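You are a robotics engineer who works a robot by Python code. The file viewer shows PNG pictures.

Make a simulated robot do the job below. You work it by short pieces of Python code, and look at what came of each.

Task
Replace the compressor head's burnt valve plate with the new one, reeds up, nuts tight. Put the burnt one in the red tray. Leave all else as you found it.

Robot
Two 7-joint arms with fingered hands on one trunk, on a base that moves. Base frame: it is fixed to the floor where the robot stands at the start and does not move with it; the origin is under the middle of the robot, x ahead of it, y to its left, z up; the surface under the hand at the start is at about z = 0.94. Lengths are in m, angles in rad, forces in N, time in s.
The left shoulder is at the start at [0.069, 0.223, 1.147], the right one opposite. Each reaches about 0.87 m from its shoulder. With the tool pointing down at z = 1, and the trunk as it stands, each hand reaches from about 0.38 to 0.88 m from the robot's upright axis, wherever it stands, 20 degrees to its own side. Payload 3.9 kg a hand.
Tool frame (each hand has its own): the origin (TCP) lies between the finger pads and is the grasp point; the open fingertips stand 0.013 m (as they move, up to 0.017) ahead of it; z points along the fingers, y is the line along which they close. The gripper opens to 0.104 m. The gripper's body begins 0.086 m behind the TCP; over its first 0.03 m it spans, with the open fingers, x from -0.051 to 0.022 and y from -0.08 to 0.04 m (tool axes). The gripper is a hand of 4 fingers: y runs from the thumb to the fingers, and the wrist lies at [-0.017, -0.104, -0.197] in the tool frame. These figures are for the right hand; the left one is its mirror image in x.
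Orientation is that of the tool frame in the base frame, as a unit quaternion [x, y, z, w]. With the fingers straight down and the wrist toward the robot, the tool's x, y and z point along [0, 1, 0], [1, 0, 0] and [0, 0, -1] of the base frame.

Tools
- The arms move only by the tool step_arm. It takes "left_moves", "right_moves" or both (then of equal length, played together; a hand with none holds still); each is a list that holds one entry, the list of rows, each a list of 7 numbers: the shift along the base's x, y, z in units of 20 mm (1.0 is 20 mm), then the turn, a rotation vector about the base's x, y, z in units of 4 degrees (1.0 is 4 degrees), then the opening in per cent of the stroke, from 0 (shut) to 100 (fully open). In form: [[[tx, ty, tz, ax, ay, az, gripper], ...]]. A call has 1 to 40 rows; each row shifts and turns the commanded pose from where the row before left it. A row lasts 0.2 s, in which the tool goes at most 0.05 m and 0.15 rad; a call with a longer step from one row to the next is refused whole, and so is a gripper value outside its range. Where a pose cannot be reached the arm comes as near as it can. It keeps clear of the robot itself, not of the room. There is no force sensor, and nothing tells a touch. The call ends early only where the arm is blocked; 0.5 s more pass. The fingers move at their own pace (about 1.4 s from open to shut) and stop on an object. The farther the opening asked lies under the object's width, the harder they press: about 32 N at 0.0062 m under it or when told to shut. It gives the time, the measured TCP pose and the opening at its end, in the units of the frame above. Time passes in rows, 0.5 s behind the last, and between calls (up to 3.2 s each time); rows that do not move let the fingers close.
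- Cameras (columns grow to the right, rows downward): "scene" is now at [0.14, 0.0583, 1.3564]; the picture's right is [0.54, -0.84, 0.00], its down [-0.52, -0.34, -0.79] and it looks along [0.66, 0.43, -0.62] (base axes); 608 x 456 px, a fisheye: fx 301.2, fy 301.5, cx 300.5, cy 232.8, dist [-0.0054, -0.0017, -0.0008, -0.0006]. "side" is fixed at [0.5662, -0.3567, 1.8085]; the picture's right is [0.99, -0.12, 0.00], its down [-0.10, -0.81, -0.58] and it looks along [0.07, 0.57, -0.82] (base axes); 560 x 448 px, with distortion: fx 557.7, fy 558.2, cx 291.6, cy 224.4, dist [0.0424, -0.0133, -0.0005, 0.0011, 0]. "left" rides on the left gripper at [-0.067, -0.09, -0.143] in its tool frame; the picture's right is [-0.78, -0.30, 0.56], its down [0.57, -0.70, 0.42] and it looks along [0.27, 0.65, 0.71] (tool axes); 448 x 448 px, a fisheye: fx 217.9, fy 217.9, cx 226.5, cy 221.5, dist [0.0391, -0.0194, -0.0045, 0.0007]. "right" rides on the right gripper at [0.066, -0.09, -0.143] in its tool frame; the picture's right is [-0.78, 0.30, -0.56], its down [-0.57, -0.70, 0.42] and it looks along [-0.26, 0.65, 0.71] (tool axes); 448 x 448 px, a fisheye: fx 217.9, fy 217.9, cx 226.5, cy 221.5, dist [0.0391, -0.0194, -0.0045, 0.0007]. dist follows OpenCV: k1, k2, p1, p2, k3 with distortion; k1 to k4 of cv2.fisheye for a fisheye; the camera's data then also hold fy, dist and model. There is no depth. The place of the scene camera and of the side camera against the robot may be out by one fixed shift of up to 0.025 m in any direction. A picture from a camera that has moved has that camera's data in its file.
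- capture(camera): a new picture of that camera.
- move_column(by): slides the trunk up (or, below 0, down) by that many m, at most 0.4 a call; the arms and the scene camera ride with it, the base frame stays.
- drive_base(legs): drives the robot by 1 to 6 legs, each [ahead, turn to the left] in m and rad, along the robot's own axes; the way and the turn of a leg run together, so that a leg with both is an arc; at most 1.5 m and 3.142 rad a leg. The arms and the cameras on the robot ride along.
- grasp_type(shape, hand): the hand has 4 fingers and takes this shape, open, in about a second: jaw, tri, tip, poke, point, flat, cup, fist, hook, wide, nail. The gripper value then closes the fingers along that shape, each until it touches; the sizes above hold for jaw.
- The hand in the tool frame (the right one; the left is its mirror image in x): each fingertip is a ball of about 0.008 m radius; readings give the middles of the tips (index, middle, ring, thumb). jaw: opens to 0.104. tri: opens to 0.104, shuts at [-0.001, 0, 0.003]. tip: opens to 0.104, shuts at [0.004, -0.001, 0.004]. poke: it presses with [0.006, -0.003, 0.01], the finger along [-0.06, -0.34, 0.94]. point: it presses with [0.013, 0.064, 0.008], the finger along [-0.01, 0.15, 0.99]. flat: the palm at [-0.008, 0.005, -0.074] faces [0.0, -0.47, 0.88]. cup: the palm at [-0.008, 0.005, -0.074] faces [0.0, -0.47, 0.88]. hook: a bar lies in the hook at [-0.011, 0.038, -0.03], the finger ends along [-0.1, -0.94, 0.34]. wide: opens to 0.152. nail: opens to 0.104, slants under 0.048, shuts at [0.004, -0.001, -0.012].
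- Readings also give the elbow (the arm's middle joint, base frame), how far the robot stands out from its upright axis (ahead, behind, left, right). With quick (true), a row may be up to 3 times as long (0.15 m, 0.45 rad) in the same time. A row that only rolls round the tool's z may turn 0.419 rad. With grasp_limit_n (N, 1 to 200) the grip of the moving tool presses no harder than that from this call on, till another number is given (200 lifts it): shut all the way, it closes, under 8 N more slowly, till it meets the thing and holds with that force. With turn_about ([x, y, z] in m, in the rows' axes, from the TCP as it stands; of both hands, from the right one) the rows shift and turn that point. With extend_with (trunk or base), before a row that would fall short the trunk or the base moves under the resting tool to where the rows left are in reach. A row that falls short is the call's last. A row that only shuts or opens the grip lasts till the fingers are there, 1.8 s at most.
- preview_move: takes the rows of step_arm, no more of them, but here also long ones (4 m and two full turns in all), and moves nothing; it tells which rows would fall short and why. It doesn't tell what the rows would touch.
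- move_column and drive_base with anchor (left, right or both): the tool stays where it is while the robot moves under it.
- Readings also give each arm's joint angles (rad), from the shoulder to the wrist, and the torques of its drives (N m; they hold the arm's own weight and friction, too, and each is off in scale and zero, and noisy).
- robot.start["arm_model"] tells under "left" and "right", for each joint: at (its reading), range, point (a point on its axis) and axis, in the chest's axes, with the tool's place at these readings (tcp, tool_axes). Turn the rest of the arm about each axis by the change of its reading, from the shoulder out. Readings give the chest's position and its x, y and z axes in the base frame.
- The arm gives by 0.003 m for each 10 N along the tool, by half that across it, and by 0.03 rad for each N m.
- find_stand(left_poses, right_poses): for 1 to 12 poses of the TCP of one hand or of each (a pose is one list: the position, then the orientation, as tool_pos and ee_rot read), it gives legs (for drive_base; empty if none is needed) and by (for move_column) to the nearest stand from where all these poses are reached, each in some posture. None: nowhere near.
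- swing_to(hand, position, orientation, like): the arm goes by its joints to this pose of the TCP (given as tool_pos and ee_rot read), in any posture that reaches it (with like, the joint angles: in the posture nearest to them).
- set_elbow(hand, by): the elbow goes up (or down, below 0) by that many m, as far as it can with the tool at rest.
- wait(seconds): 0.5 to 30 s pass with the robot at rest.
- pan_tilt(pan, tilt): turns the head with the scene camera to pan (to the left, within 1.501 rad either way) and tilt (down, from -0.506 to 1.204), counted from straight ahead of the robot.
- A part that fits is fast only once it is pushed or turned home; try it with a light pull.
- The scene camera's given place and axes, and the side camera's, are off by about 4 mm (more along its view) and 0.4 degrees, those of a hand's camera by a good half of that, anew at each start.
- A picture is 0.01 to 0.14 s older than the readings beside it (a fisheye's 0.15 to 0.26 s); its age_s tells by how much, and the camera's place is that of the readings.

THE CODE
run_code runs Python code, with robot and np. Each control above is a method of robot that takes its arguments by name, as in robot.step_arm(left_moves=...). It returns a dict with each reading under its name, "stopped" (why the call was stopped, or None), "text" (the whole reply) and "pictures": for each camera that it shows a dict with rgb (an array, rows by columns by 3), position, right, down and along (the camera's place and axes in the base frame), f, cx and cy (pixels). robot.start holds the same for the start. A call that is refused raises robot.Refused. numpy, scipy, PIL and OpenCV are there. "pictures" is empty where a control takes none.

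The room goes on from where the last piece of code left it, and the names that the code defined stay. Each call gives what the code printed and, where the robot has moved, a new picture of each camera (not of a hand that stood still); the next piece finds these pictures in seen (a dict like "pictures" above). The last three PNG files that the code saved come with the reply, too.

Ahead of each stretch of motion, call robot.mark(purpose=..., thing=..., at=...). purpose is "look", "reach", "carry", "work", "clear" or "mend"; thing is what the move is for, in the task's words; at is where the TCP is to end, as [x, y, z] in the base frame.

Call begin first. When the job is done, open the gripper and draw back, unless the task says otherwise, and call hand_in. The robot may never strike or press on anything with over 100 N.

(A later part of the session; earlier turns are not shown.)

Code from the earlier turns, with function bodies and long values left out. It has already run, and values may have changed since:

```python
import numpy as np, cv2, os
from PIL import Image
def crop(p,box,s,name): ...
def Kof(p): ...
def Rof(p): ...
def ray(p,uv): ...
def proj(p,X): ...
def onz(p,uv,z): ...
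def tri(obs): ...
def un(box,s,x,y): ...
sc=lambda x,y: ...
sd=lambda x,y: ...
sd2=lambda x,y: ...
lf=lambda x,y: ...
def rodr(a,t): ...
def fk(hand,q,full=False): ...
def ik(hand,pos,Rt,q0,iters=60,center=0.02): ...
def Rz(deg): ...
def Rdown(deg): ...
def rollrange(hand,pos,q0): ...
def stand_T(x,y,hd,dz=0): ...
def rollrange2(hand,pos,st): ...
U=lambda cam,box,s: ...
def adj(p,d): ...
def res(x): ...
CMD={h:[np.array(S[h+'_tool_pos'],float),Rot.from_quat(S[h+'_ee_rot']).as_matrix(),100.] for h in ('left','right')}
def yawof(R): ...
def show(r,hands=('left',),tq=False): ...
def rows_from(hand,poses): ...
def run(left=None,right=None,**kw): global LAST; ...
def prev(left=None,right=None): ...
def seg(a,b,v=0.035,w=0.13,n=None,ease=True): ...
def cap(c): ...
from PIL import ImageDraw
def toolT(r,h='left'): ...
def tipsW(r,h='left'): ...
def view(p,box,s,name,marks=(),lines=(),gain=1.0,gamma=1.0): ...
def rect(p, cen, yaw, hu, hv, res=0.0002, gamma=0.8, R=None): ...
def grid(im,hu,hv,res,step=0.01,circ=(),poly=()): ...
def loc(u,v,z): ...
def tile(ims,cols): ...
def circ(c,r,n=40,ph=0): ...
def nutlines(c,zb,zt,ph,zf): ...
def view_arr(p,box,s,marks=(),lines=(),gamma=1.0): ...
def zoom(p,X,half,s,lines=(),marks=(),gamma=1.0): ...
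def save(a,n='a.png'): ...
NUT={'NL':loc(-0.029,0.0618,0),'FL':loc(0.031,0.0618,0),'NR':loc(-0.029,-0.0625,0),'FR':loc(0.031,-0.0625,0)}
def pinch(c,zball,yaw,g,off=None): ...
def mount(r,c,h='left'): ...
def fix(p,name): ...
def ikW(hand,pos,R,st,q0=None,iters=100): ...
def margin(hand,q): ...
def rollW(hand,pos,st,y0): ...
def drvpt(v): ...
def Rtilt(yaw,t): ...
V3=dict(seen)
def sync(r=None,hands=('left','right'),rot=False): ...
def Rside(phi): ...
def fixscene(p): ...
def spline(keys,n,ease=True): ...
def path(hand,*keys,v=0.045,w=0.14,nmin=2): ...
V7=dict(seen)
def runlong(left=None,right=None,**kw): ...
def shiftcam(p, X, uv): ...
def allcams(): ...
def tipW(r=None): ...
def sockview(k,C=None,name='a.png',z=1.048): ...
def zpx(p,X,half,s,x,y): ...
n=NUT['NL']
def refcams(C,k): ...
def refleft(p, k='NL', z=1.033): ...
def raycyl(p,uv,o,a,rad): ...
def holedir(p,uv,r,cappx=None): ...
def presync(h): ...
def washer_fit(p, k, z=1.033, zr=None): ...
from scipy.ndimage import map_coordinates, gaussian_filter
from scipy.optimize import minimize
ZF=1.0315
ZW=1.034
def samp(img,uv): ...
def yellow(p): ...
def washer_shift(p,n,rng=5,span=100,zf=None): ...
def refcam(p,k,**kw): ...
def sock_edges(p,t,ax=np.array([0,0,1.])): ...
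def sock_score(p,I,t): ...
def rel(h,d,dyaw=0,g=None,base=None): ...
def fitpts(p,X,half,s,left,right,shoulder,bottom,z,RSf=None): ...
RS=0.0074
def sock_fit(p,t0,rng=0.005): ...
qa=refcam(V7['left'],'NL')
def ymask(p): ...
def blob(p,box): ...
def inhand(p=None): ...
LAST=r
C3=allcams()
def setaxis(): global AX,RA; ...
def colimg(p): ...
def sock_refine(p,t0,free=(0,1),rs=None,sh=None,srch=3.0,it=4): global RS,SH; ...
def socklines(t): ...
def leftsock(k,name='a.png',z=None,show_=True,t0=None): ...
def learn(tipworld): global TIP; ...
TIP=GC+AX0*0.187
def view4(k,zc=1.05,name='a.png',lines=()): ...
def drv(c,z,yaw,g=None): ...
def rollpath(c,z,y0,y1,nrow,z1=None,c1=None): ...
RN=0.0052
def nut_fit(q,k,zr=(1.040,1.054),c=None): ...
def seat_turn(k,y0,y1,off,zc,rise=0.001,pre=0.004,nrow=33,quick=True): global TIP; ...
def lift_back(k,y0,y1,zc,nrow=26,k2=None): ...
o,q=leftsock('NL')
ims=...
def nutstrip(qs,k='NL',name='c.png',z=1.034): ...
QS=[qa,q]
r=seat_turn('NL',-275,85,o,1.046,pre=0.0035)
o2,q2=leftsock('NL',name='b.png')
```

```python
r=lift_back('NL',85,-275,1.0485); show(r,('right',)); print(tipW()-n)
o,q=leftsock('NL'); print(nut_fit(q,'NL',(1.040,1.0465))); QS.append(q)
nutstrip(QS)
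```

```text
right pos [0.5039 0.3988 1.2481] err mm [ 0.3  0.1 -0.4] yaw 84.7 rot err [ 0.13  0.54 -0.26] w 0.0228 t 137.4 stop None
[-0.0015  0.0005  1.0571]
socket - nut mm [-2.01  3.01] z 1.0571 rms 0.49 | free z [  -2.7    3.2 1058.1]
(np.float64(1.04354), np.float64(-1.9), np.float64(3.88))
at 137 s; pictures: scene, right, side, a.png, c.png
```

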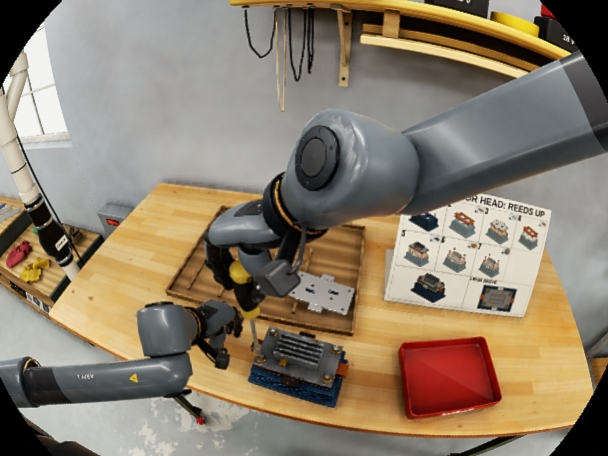

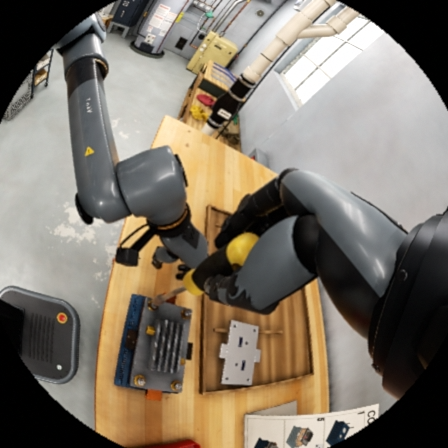

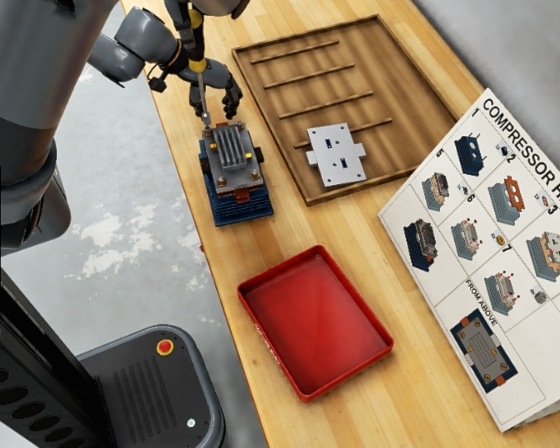

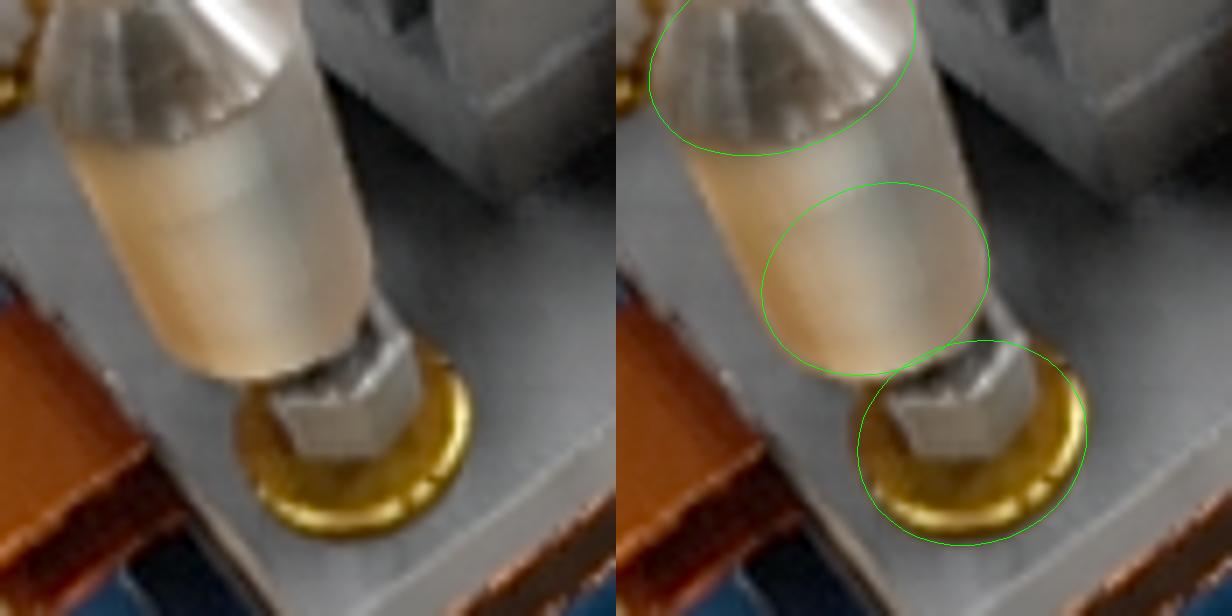

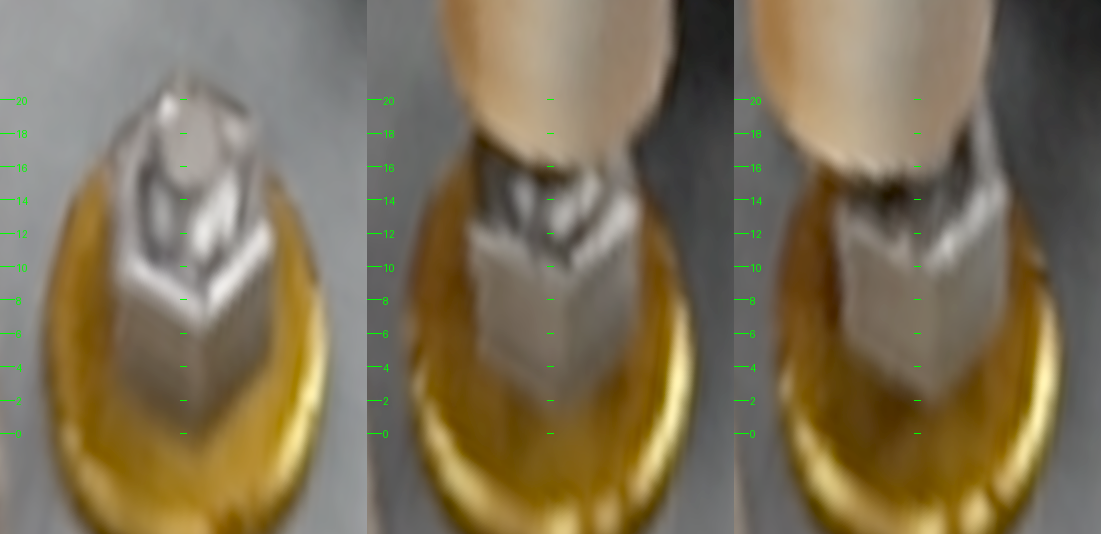

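```python
def drvo(c,z,yaw,d): 
    p,R,g=drv(c,z,yaw); return (p+np.array([d[0],d[1],0]),R,g)
def seat_turn(k,y0,y1,off,zs,ze,nrow=33,quick=True,fade=0.3):
    # CMD is the hover pose over nut k; off is where the socket was seen; zs, ze: socket height at start and end
    n=NUT[k]; zh=(CMD['right'][0]+CMD['right'][1]@TIP)[2]; d=(CMD['right'][0]+CMD['right'][1]@TIP-n)[:2]-np.array(off[:2])
    bz=tipW()[2]-zh; bz=bz+1.0e-3 if bz<-1.5e-3 else 0
    Rp=[drvo(n,zh-0.001,y0,d),drvo(n,(zh+zs-bz)/2,y0,d),drvo(n,zs-bz,y0,d)]
    P_=rollpath(n,zs-bz,y0,y1,nrow,z1=ze-bz)
    for i,(p,R,g) in enumerate(P_):
        f=1-(1-fade)*np.clip((i-4)/10,0,1); Rp.append((p+np.array([d[0],d[1],0])*f,R,g))
    return run(right=Rp,quick=quick)
def lift_back(k,y0,y1,zh,nrow=26):
    n=NUT[k]; presync('right'); p,R,g=CMD['right']; z0=(p+R@TIP)[2]
    Rp=[rel('right',[0,0,(zh-z0)*0.5]),rel('right',[0,0,zh-z0])]+rollpath(n,zh,y0,y1,nrow)
    return run(right=Rp+[Rp[-1]],quick=True)
def stroke_out(k,zn,look=True):
    global o,q
    r=seat_turn(k,-275,85,o,zn-0.0015,zn-0.0007); show(r,('right',)); print(' tip',tipW()-NUT[k])
    q2=refcam(cap('left'),k)
    r=lift_back(k,85,-275,zn+0.0135); print(' hover',tipW()-NUT[k])
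    o,q=leftsock(k); f=nut_fit(q,k,(zn-0.003,zn+0.003)); print(' nut',f); return q2,f
q2,f=stroke_out('NL',1.0440); QS.append(q); nutstrip(QS[-3:]+[q2])
```

```text
right pos [0.5024 0.3992 1.237 ] err mm [-1.8  1.4  2.7] yaw 84.4 rot err [ 0.11  0.09 -0.62] w 0.0232 t 145.1 stop None
 tip [-0.0015  0.0009  1.046 ]
 hover [-0.0011 -0.0002  1.0549]
socket - nut mm [-1.09  1.78] z 1.0549 rms 0.48 | free z [  -2.4    2.  1057.4]
 nut (np.float64(1.04452), np.float64(-1.7), np.float64(3.66))
at 151 s; pictures: scene, side, a.png, c.png
```

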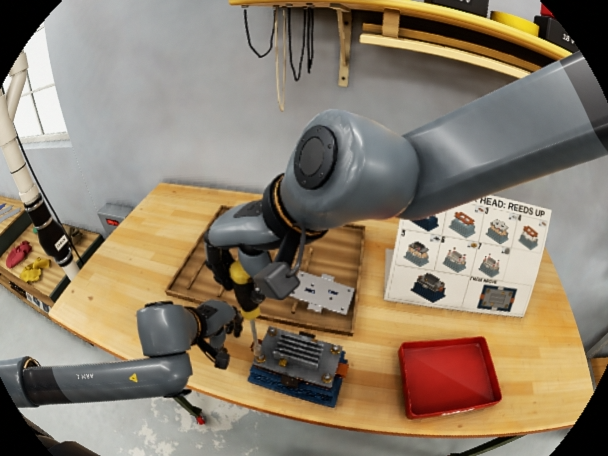

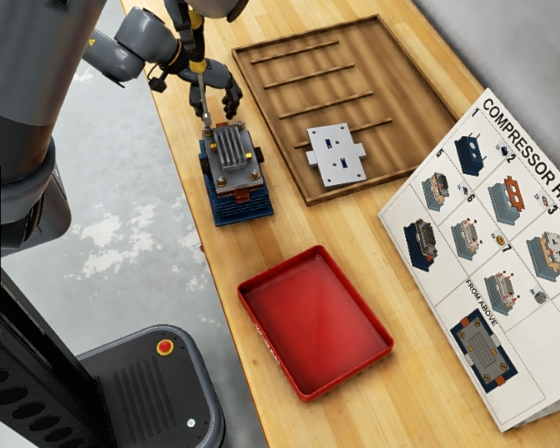

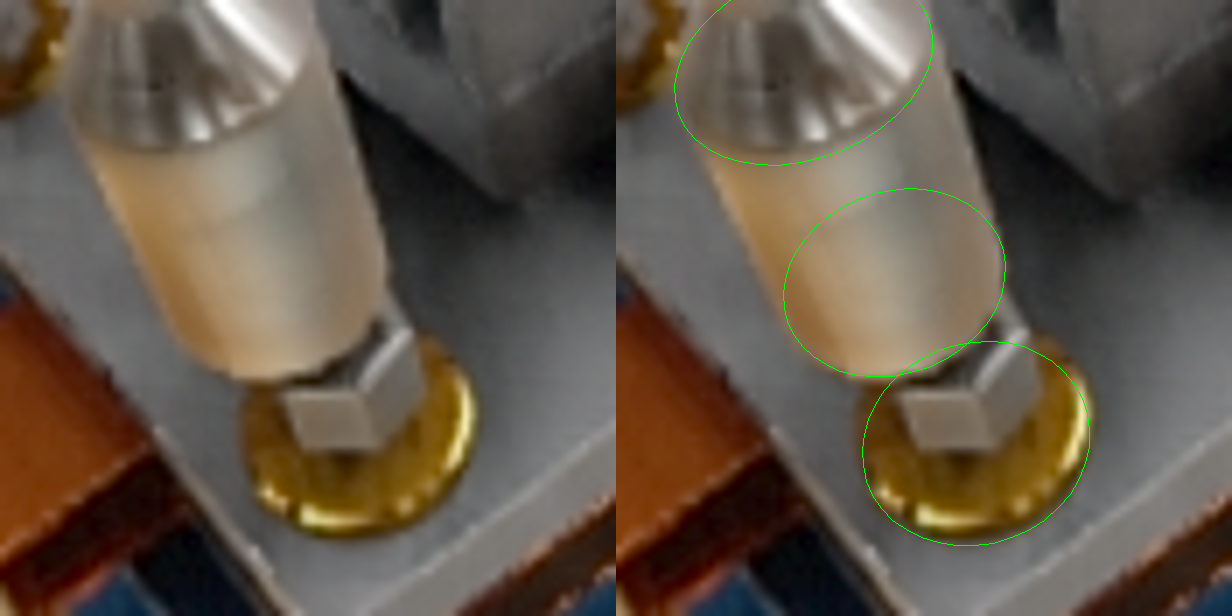

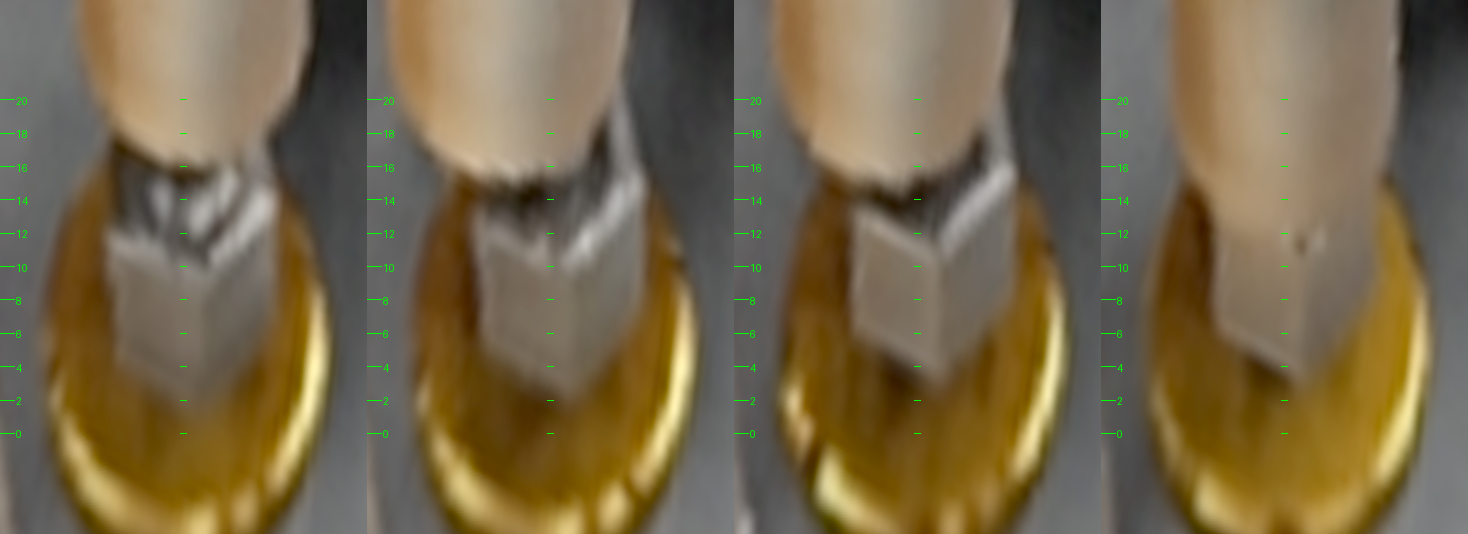

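```python
Rr=CMD['right'][1]; TIP=TIP+Rr.T@np.array([-0.0012,0.0020,0.0022]); setaxis(); print(TIP)
o,q=leftsock('NL',show_=False)
q2,f=stroke_out('NL',1.0455); QS.append(q); nutstrip(QS[-3:]+[q2])
```

```text
[ 0.0007 -0.0065  0.1887]
socket - nut mm [-2.17  1.99] z 1.0571 rms 0.38 | free z [  -2.5    2.1 1057.5]
right pos [0.5019 0.3995 1.2347] err mm [-2.2  1.  -0.5] yaw 84.4 rot err [ 0.17 -0.03 -0.62] w 0.0212 t 159.1 stop None
 tip [-0.0018  0.0016  1.0459]
 hover [-0.0007  0.      1.0568]
socket - nut mm [0.86 0.71] z 1.0568 rms 0.42 | free z [   0.5    0.8 1057.3]
 nut (np.float64(1.04498), np.float64(-8.9), np.float64(3.62))
at 166 s; pictures: scene, side, a.png, c.png
```

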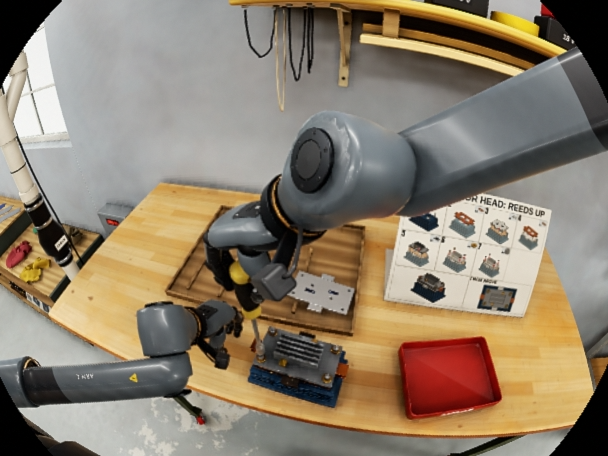

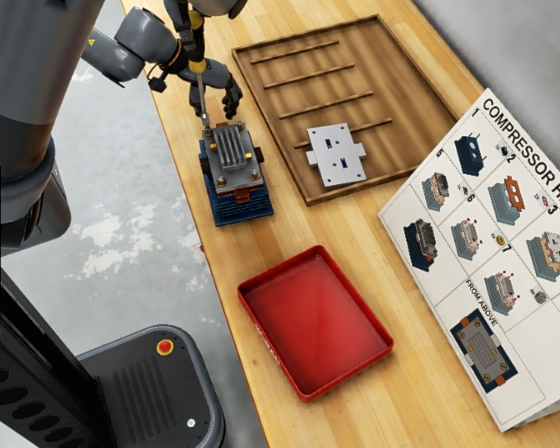

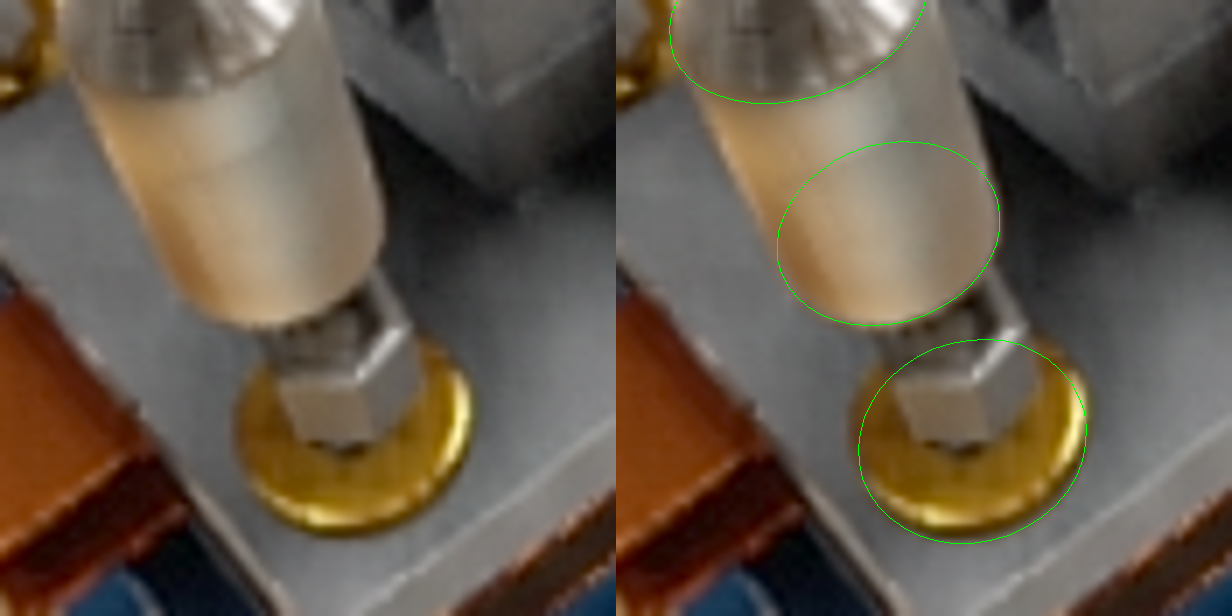

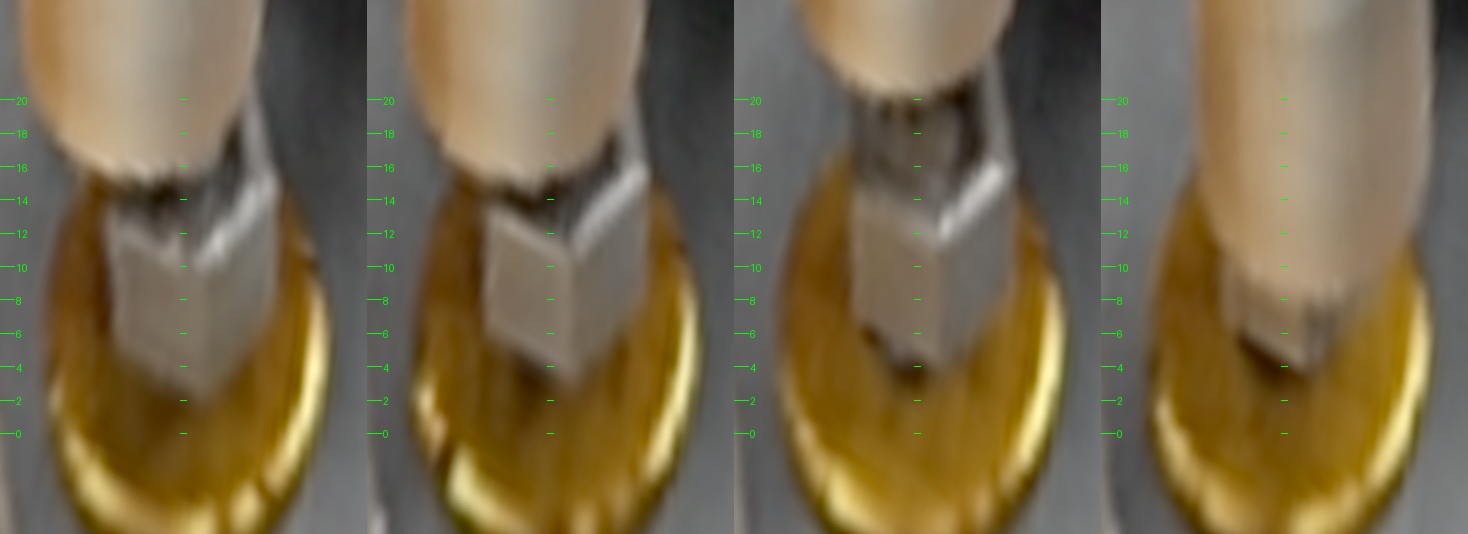

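```python
q2,f=stroke_out('NL',1.0462); QS.append(q); nutstrip(QS[-3:]+[q2])
```

```text
right pos [0.5029 0.3981 1.234 ] err mm [-0.6 -0.2 -1.5] yaw 84.2 rot err [ 0.29  0.08 -0.85] w 0.0239 t 173.2 stop None
 tip [-0.0011  0.0006  1.0452]
 hover [-0.0016  0.0016  1.0555]
socket - nut mm [-4.43 -0.29] z 1.0555 rms 0.31 | free z [  -5.2   -0.1 1057.1]
 nut (np.float64(1.0456), np.float64(-6.6), np.float64(4.72))
at 180 s; pictures: scene, side, a.png, c.png
```

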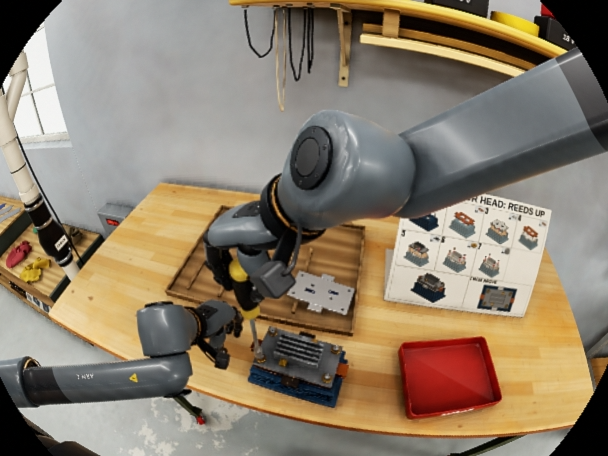

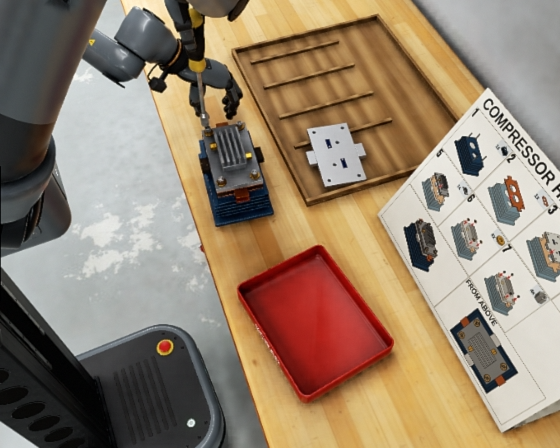

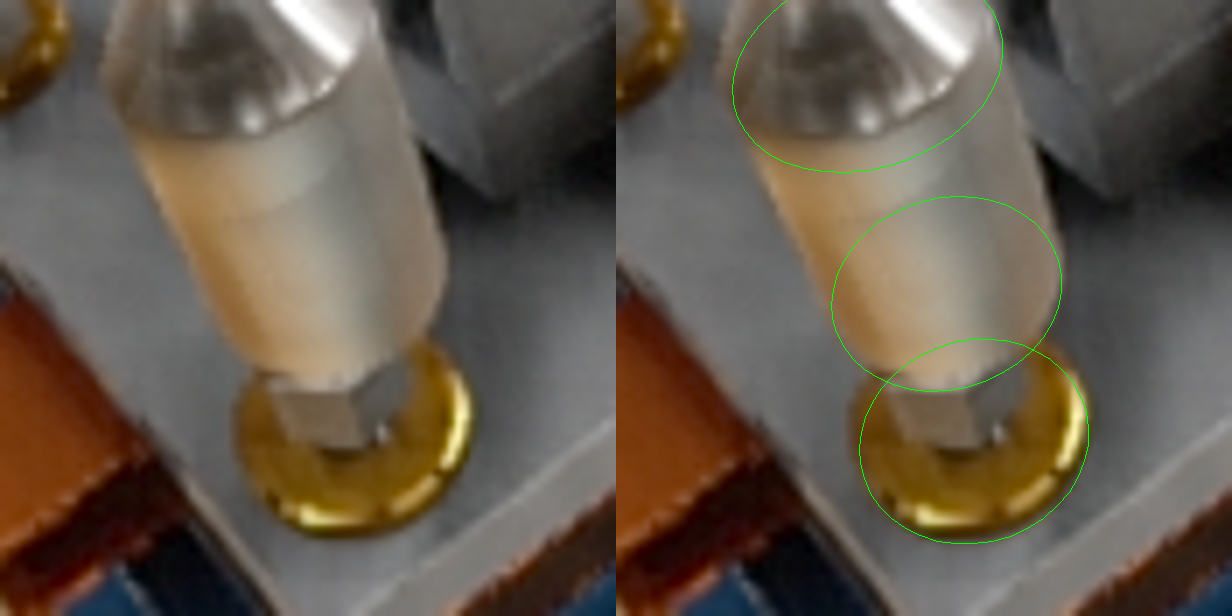

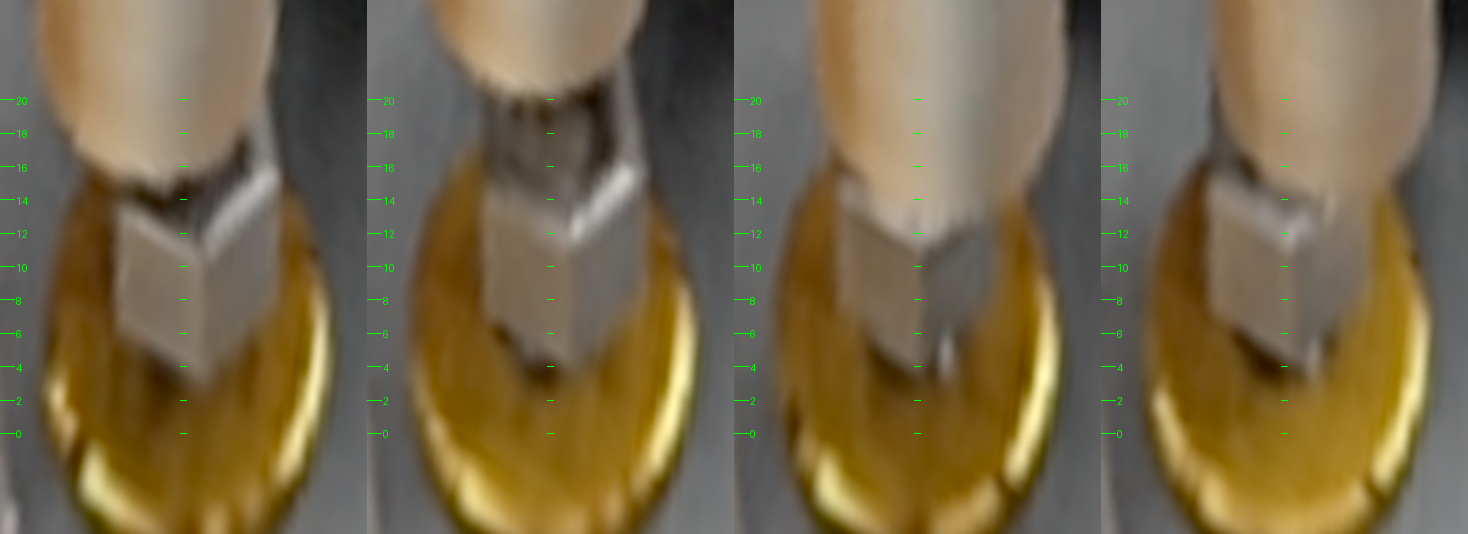

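```python
k='FL'; n=NUT[k]
Rr=CMD['right'][1]; TIP=TIP+Rr.T@np.array([-0.002,-0.001,0.0006]); setaxis(); print(TIP)
CMD['right'][0]=toolT(LAST,'right')[0]+[0,0,0.001]
Rp=path('right',drv(NUT['NL']+[0.01,0.002,0],1.062,-275),drv(n+[-0.01,0,0],1.061,-277),drv(n,1.055,-280),v=0.022)
rows=rows_from('right',Rp+[drv(n,1.045,-280+20*i) for i in range(0,19)]+[drv(n,1.045,90),drv(n,1.045,95),drv(n,1.045,100)])
print(len(Rp),robot.preview_move(right_moves=[rows])['text'])
robot.mark(purpose='reach',thing='far left nut',at=list(Rp[-1][0]))
r=run(right=Rp+[Rp[-1]]); show(r,('right',)); print(tipW()-n)
o,q=leftsock(k); print(nut_fit(q,k,(1.039,1.044))); QS=[refcam(V7['left'],k),q]; nutstrip(QS,k)
save(zoom(q,NUT['NL']+[0,0,1.042],25,16,gamma=0.7),'b.png')
```

```text
[ 0.0026 -0.0076  0.188 ]
5 right hand would fall short: row 16, 17, 18, 19, 20, 21, 22, 23, 24, 25, 26, 27 (row 16: joint 6, 7 at its end (1 is at the shoulder); short by 0.001 m and 0.052 rad; another posture of the arm reaches the last pose; with extend_with the robot looks for a place from which the rows are in reach)
right fingertips at the last pose, as now bent (base frame): [[0.552, 0.425, 1.23], [0.571, 0.428, 1.23], [0.593, 0.406, 1.297], [0.567, 0.387, 1.229]]
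right pos [0.5628 0.4077 1.2416] err mm [-0.4 -0.3 -1.6] yaw 79.5 rot err [ 0.05  0.14 -0.55] w 0.0235 t 181.2 stop None
[-0.0009 -0.0001  1.0534]
socket - nut mm [3.44 1.75] z 1.0534 rms 0.53 | free z [   2.2    1.8 1054.1]
(np.float64(1.04162), np.float64(15.4), np.float64(6.83))
at 181 s; pictures: scene, right, side, a.png, c.png, b.png
```

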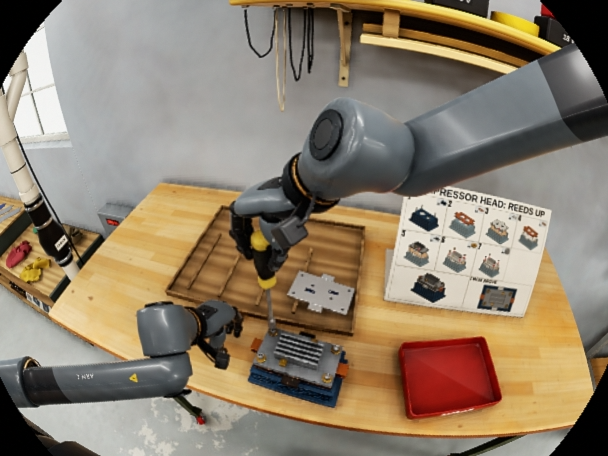

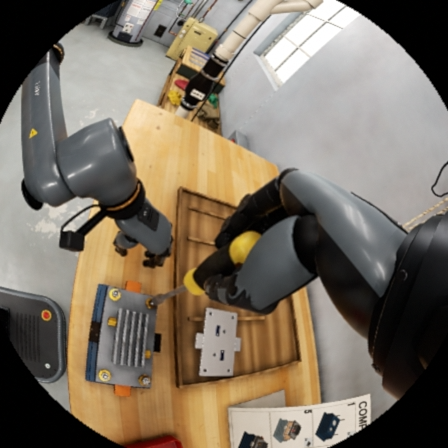

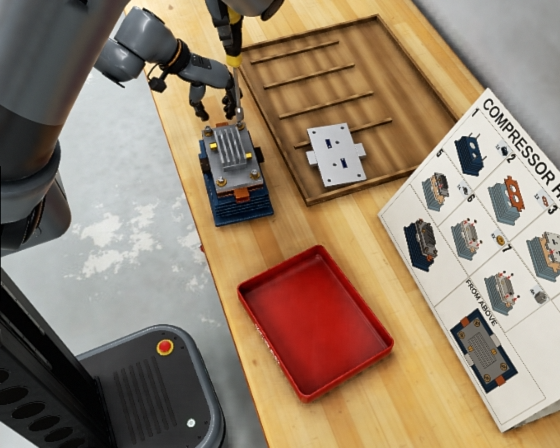

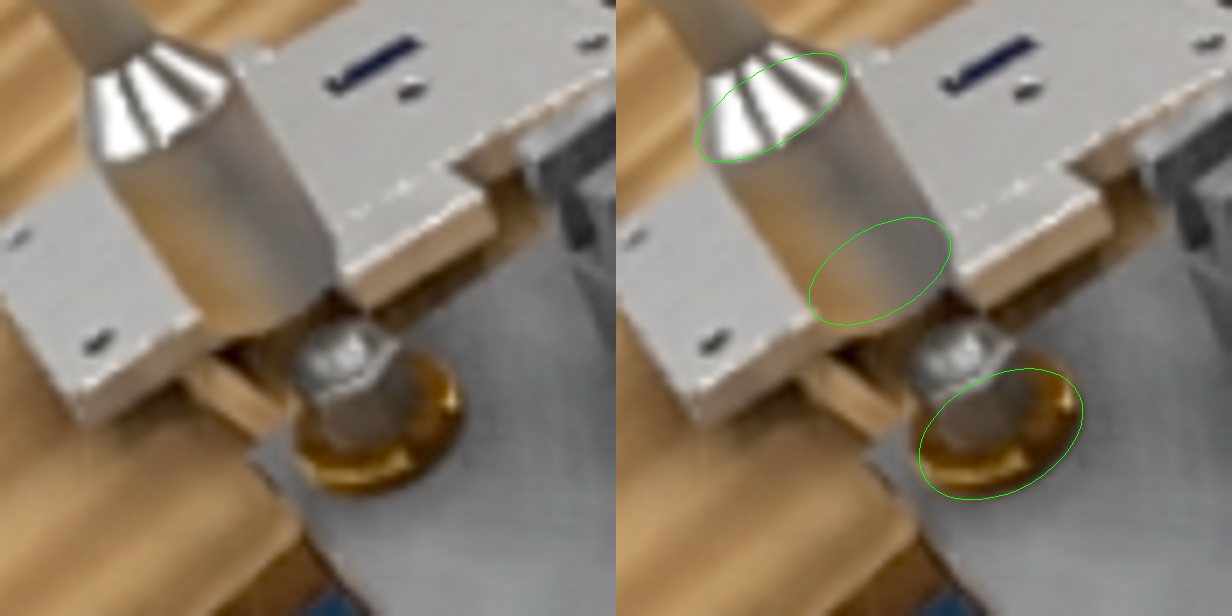

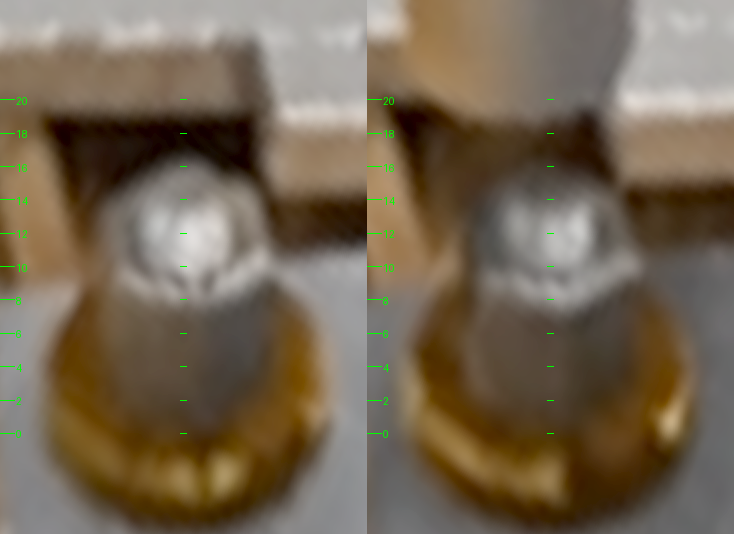

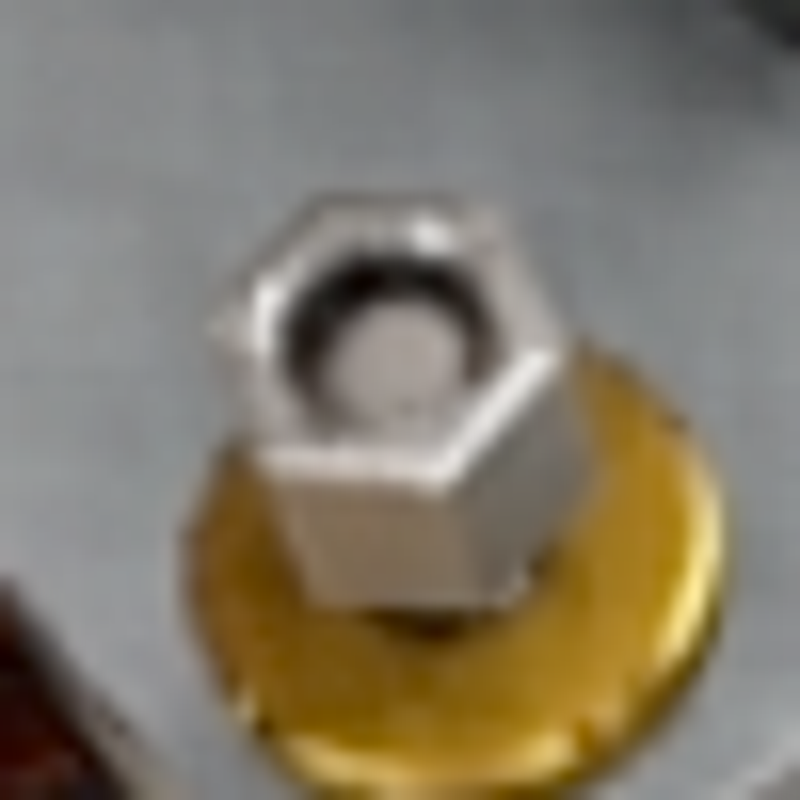

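```python
def pv(k,y0=-280,y1=90,z=1.045):
    ps=[drv(NUT[k],z,y) for y in np.linspace(y0,y1,38)]
    return robot.preview_move(right_moves=[rows_from('right',ps)])['text'].split('\n')[0]
for kk in NUT: print(kk,pv(kk))
ch=np.array(LAST['chest position']); Rc=np.array(LAST['chest axes']).T; print(ch)
for dz in (0,0.05,0.1):
    st=(ch+[0,0,dz],Rc)
    for kk in ('FL','FR','NR'):
        qq=np.array(LAST['right_joint angles']); out=[]
        for y in range(-280,91,10):
            p,R,_=drv(NUT[kk],1.045,y); qq,e1,e2=ikW('right',p,R,st,qq,30); out.append((qq[5],qq[3],e1,qq[6]))
        out=np.array(out); print(dz,kk,'max j6',out[:,0].max().round(2),'j4',out[:,1].min().round(2),out[:,1].max().round(2),'err',out[:,2].max().round(4),'j7',out[[0,-1],3].round(2))
```

```text
NL every row is in reach
FL right hand would fall short: row 22, 23, 24, 25, 26, 27, 28, 29, 30, 31, 32, 33, 34, 35, 36, 37, 38 (row 22: joint 6, 7 at its end (1 is at the shoulder); short by 0.003 m and 0.209 rad; another posture of the arm reaches the last pose; with extend_with the robot looks for a place from which the rows are in reach)
NR right hand would fall short: row 38 (row 38: joint 7 at its end (1 is at the shoulder); short by 0.001 m and 0.07 rad; another posture of the arm reaches the last pose; with extend_with the robot looks for a place from which the rows are in reach)
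FR right hand would fall short: row 38 (row 38: joint 7 at its end (1 is at the shoulder); short by 0.0 m and 0.192 rad; another posture of the arm reaches the last pose; with extend_with the robot looks for a place from which the rows are in reach)
[0.1798 0.1704 1.3527]
0 FL max j6 1.98 j4 0.85 2.08 err 0.0171 j7 [ 2.29 -2.97]
0 FR max j6 1.86 j4 1.4 2.26 err 0.0127 j7 [ 2.74 -2.97]
0 NR max j6 1.8 j4 1.61 2.41 err 0.0071 j7 [ 2.84 -2.97]
0.05 FL max j6 1.94 j4 0.84 2.1 err 0.0203 j7 [ 2.14 -2.97]
0.05 FR max j6 1.79 j4 1.4 2.29 err 0.0077 j7 [ 2.63 -2.97]
0.05 NR max j6 1.74 j4 1.61 2.44 err 0.0111 j7 [ 2.86 -2.97]
0.1 FL max j6 1.89 j4 0.81 2.08 err 0.0196 j7 [ 2.1  -2.97]
0.1 FR max j6 1.74 j4 1.37 2.29 err 0.0051 j7 [ 2.49 -2.97]
0.1 NR max j6 1.69 j4 1.58 2.44 err 0.0113 j7 [ 2.78 -2.97]
at 181 s; pictures: scene, side
```

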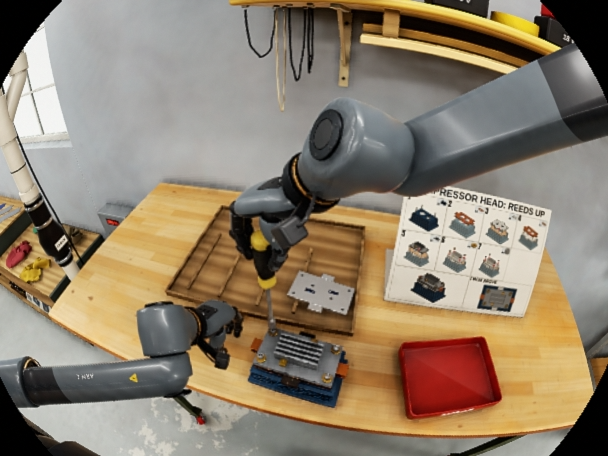

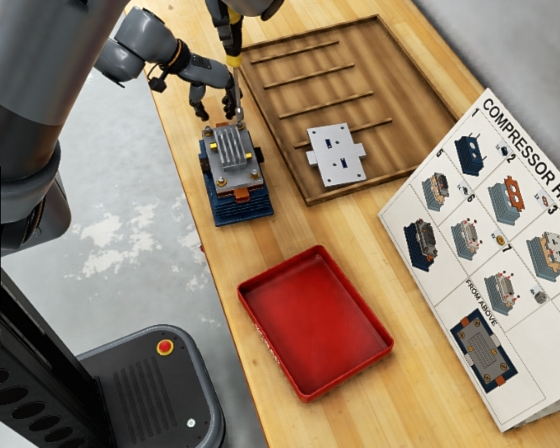

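```python
r=robot.move_column(by=0.08,anchor='both'); LAST=r; show(r,('left','right'),tq=True); print(r['chest position'])
sync()
for kk in NUT: print(kk,pv(kk,-290,78))
```

```text
left pos [0.5205 0.4919 0.9902] err mm [1.5 1.2 0.2] yaw 8.8 rot err [ 0.07  0.09 -0.24] w 0.0306 t 183.2 stop None
   q [-0.061, 1.073, -0.824, 2.192, 0.03, -0.897, 1.084] tq [4.87, 8.44, 5.8, 6.79, -1.14, 0.34, -0.19] tips [[-0.0084, 0.0225, 0.004], [0.0108, 0.0241, 0.0035], [0.032, 0.0239, 0.0009], [-0.0005, -0.0251, 0.0028]]
right pos [0.5629 0.4081 1.2419] err mm [-0.3  0.1 -1.3] yaw 79.5 rot err [ 0.17  0.13 -0.56] w 0.0231 t 183.2 stop None
   q [2.358, 0.66, -2.34, 2.042, -0.147, -0.014, 2.464] tq [15.21, 6.47, 4.77, -5.31, 0.49, -0.64, 0.08] tips [[0.0084, 0.0191, 0.0043], [-0.0113, 0.0199, 0.0031], [-0.0303, -0.0046, -0.0649], [0.0003, -0.0218, 0.0026]]
[0.1818, 0.169, 1.4307]
NL every row is in reach
FL every row is in reach
NR right hand would fall short: row 1, 2 (row 1: joint 3, 4 at its end (1 is at the shoulder); short by 0.02 m and 0.017 rad; another posture of the arm reaches the last pose; with extend_with the robot looks for a place from which the rows are in reach)
FR every row is in reach
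at 183 s; pictures: scene, side
```

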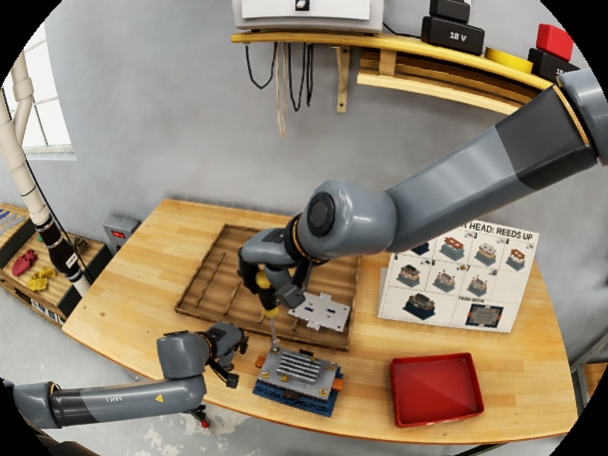

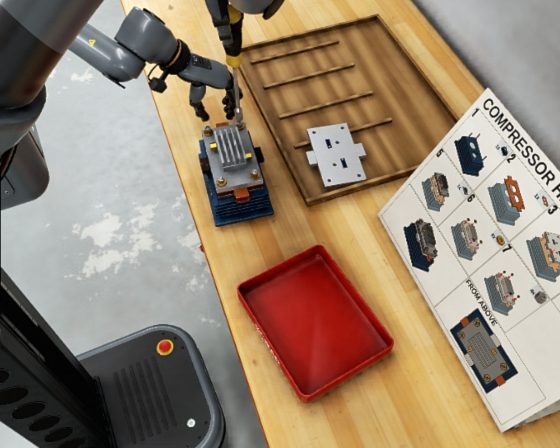

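```python
SIDE0=fix(V3['side'],'side')
def side_ref(k):
    # constant pixel offset of the fixed camera at washer k, from the start picture
    Y=yellow(SIDE0); u=proj(SIDE0,NUT[k]+[0,0,1.033]); x0,y0=int(round(u[0])),int(round(u[1]))
    a=SIDE0['rgb'].astype(float); 
    return u
def side_x(p,t0,rsh=0.0035):
    # sideways place of the socket and shaft in the side picture, as a shift along the picture's right
    I=colimg(p); e=np.array(p['right']); d=t0-p['position']; e=np.cross(d,[0,0,1.]); e/=np.linalg.norm(e)
    hs=np.r_[np.linspace(0.006,0.018,6),np.linspace(0.033,0.06,8)]; rr=np.where(hs<0.025,RS,rsh); best=[]
    ss=np.arange(-0.006,0.00601,0.0001); sc=[]
    for s in ss:
        c=t0+e*s+np.c_[0*hs,0*hs,hs]; g=0
        for sg in (-1,1):
            A=proj(p,c+sg*e*(rr[:,None]-0.0012)); B=proj(p,c+sg*e*(rr[:,None]+0.0012)); g+=np.sqrt(np.linalg.norm(samp(I,A)-samp(I,B),axis=1)+4).mean()
        sc.append(g)
    sc=gaussian_filter(np.array(sc),3); return ss[sc.argmax()],e,sc.max()
def sockoff(k,name='a.png',show_=True,useside=True):
    n=NUT[k]; q=refcam(cap('left'),k); t0=tipW(); sd_=fix(cap('side'),'side')
    t,s=sock_fit(q,t0); t,e1,E=sock_refine(q,t,srch=2.0,it=2); t3,e3,_=sock_refine(q,t,(0,1,2),srch=2.0,it=2)
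    s,e,scv=side_x(sd_,n+[0,0,t0[2]]); s=s-SIDEB[k]
    d=(t-q['position']); d/=np.linalg.norm(d)
    # weigh: reading's z (1.2 mm), free fit (1.5 mm), side (0.6 mm) along the left camera's ray
    lam=np.array([0,(t3-t)@d,(s-(t-n)@e)/(d@e)]); sig=np.array([0.0012/abs(d[2]),0.002/abs(d[2]),0.0006/abs(d@e) if useside else 1e3])
    if abs(lam[2])>0.006: sig[2]=1e3
    tt=t+d*np.sum(lam/sig**2)/np.sum(1/sig**2)
    if show_: save(np.hstack([zoom(q,n+[0,0,1.05],40,6,gamma=0.7),zoom(q,n+[0,0,1.05],40,6,socklines(tt)+[circ(n+[0,0,ZF],0.009)],gamma=0.7),zoom(sd_,n+[0,0,1.06],20,12,socklines(tt+e*SIDEB[k])+[circ(n+e*SIDEB[k]+[0,0,ZW],0.009)],gamma=0.8)]),name)
    print(' socket-nut',np.round((tt-n)*1e3,1),'| z fixed',np.round((t-n)*1e3,1),'free',np.round((t3-n)*1e3,1),'side',round(s*1e3,1),round(scv,1),'rms',round(e1,2)); return tt-n,q
SIDEB={k:0.0 for k in NUT}
ims=[]
for kk in NUT:
    X=NUT[kk]; ims.append(zoom(SIDE0,X+[0,0,1.036],9,20,[circ(X+[0,0,1.0335],0.009),circ(X+[0,0,1.041],0.005)],gamma=0.9))
save(np.hstack(ims),'b.png')
o,q=sockoff('FL')
```

```text
socket-nut [   0.4    0.7 1055.2] | z fixed [   2.7    0.6 1053.7] free [   1.3    0.7 1054.4] side 0.1 19.9 rms 0.49
at 183 s; pictures: b.png, a.png
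```

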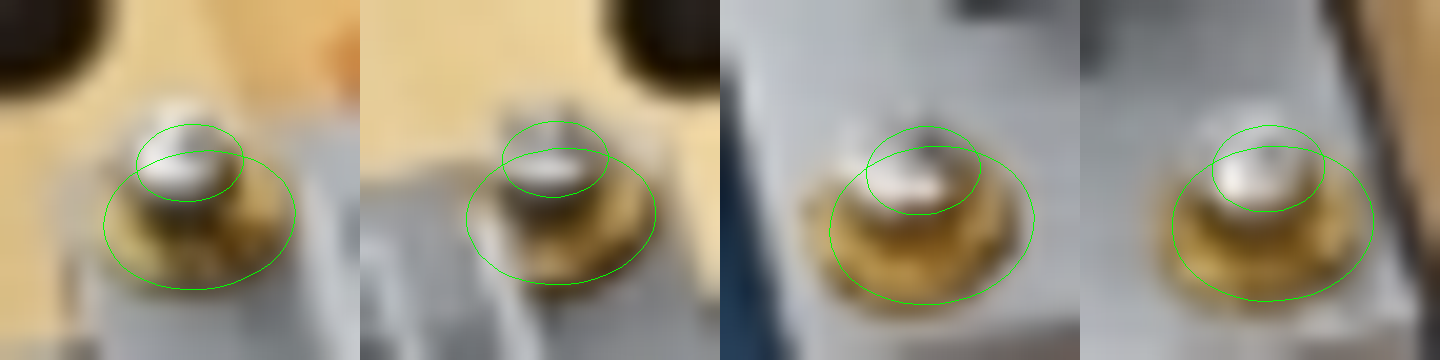

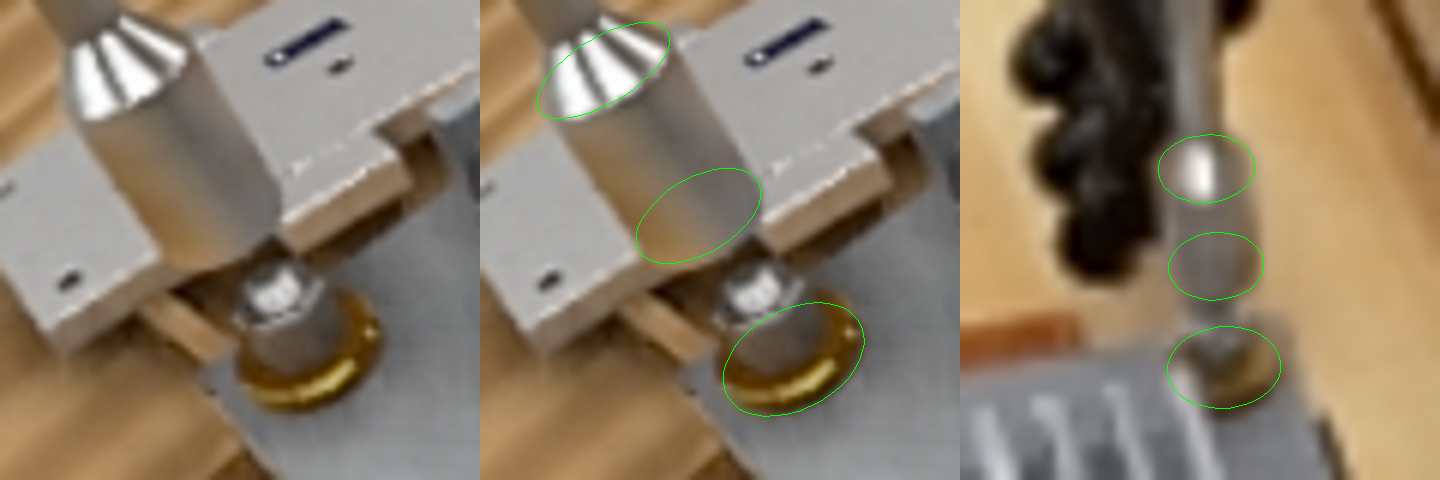

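```python
SIDEB={'NL':-0.0004,'FL':0.0002,'NR':-0.0017,'FR':-0.001}
YA,YB=-280,82
print(pv('FL',YA,YB))
def stroke_out(k,zn,last=False,pic=True):
    global o,q
    r=seat_turn(k,YA,YB,o,zn-0.0015,zn-0.0007); show(r,('right',)); print(' tip',np.round((tipW()-NUT[k])*1e3,1),'tq',r['right_joint torques'])
    q2=refcam(cap('left'),k)
    if r['stopped'] or last: return q2,None
    r=lift_back(k,YB,YA,1.056)
    o,q=sockoff(k,show_=pic); f=nut_fit(q,k,(zn-0.003,zn+0.003)); print(' nut',f,'w',r['right_width']); return q2,f
robot.mark(purpose='work',thing='far left nut',at=list(drv(NUT['FL'],1.045,YB)[0]))
q2,f=stroke_out('FL',1.042); QS.append(q); nutstrip(QS[-3:]+[q2],'FL')
```

```text
every row is in reach
right pos [0.5644 0.4068 1.2294] err mm [ 1.4 -1.  -0.1] yaw 81.5 rot err [-0.09  0.11 -0.49] w 0.0218 t 190.8 stop None
 tip [   0.8   -1.5 1041.2] tq [15.41, 5.6, 7.68, -3.99, 0.55, -0.91, 0.14]
 socket-nut [  -0.8   -1.2 1056.5] | z fixed [   0.1   -1.3 1055.9] free [  -0.8   -1.2 1056.4] side -0.9 19.4 rms 0.61
 nut (np.float64(1.042), np.float64(-14.6), np.float64(5.78)) w 0.0219
at 197 s; pictures: scene, side, a.png, c.png
```

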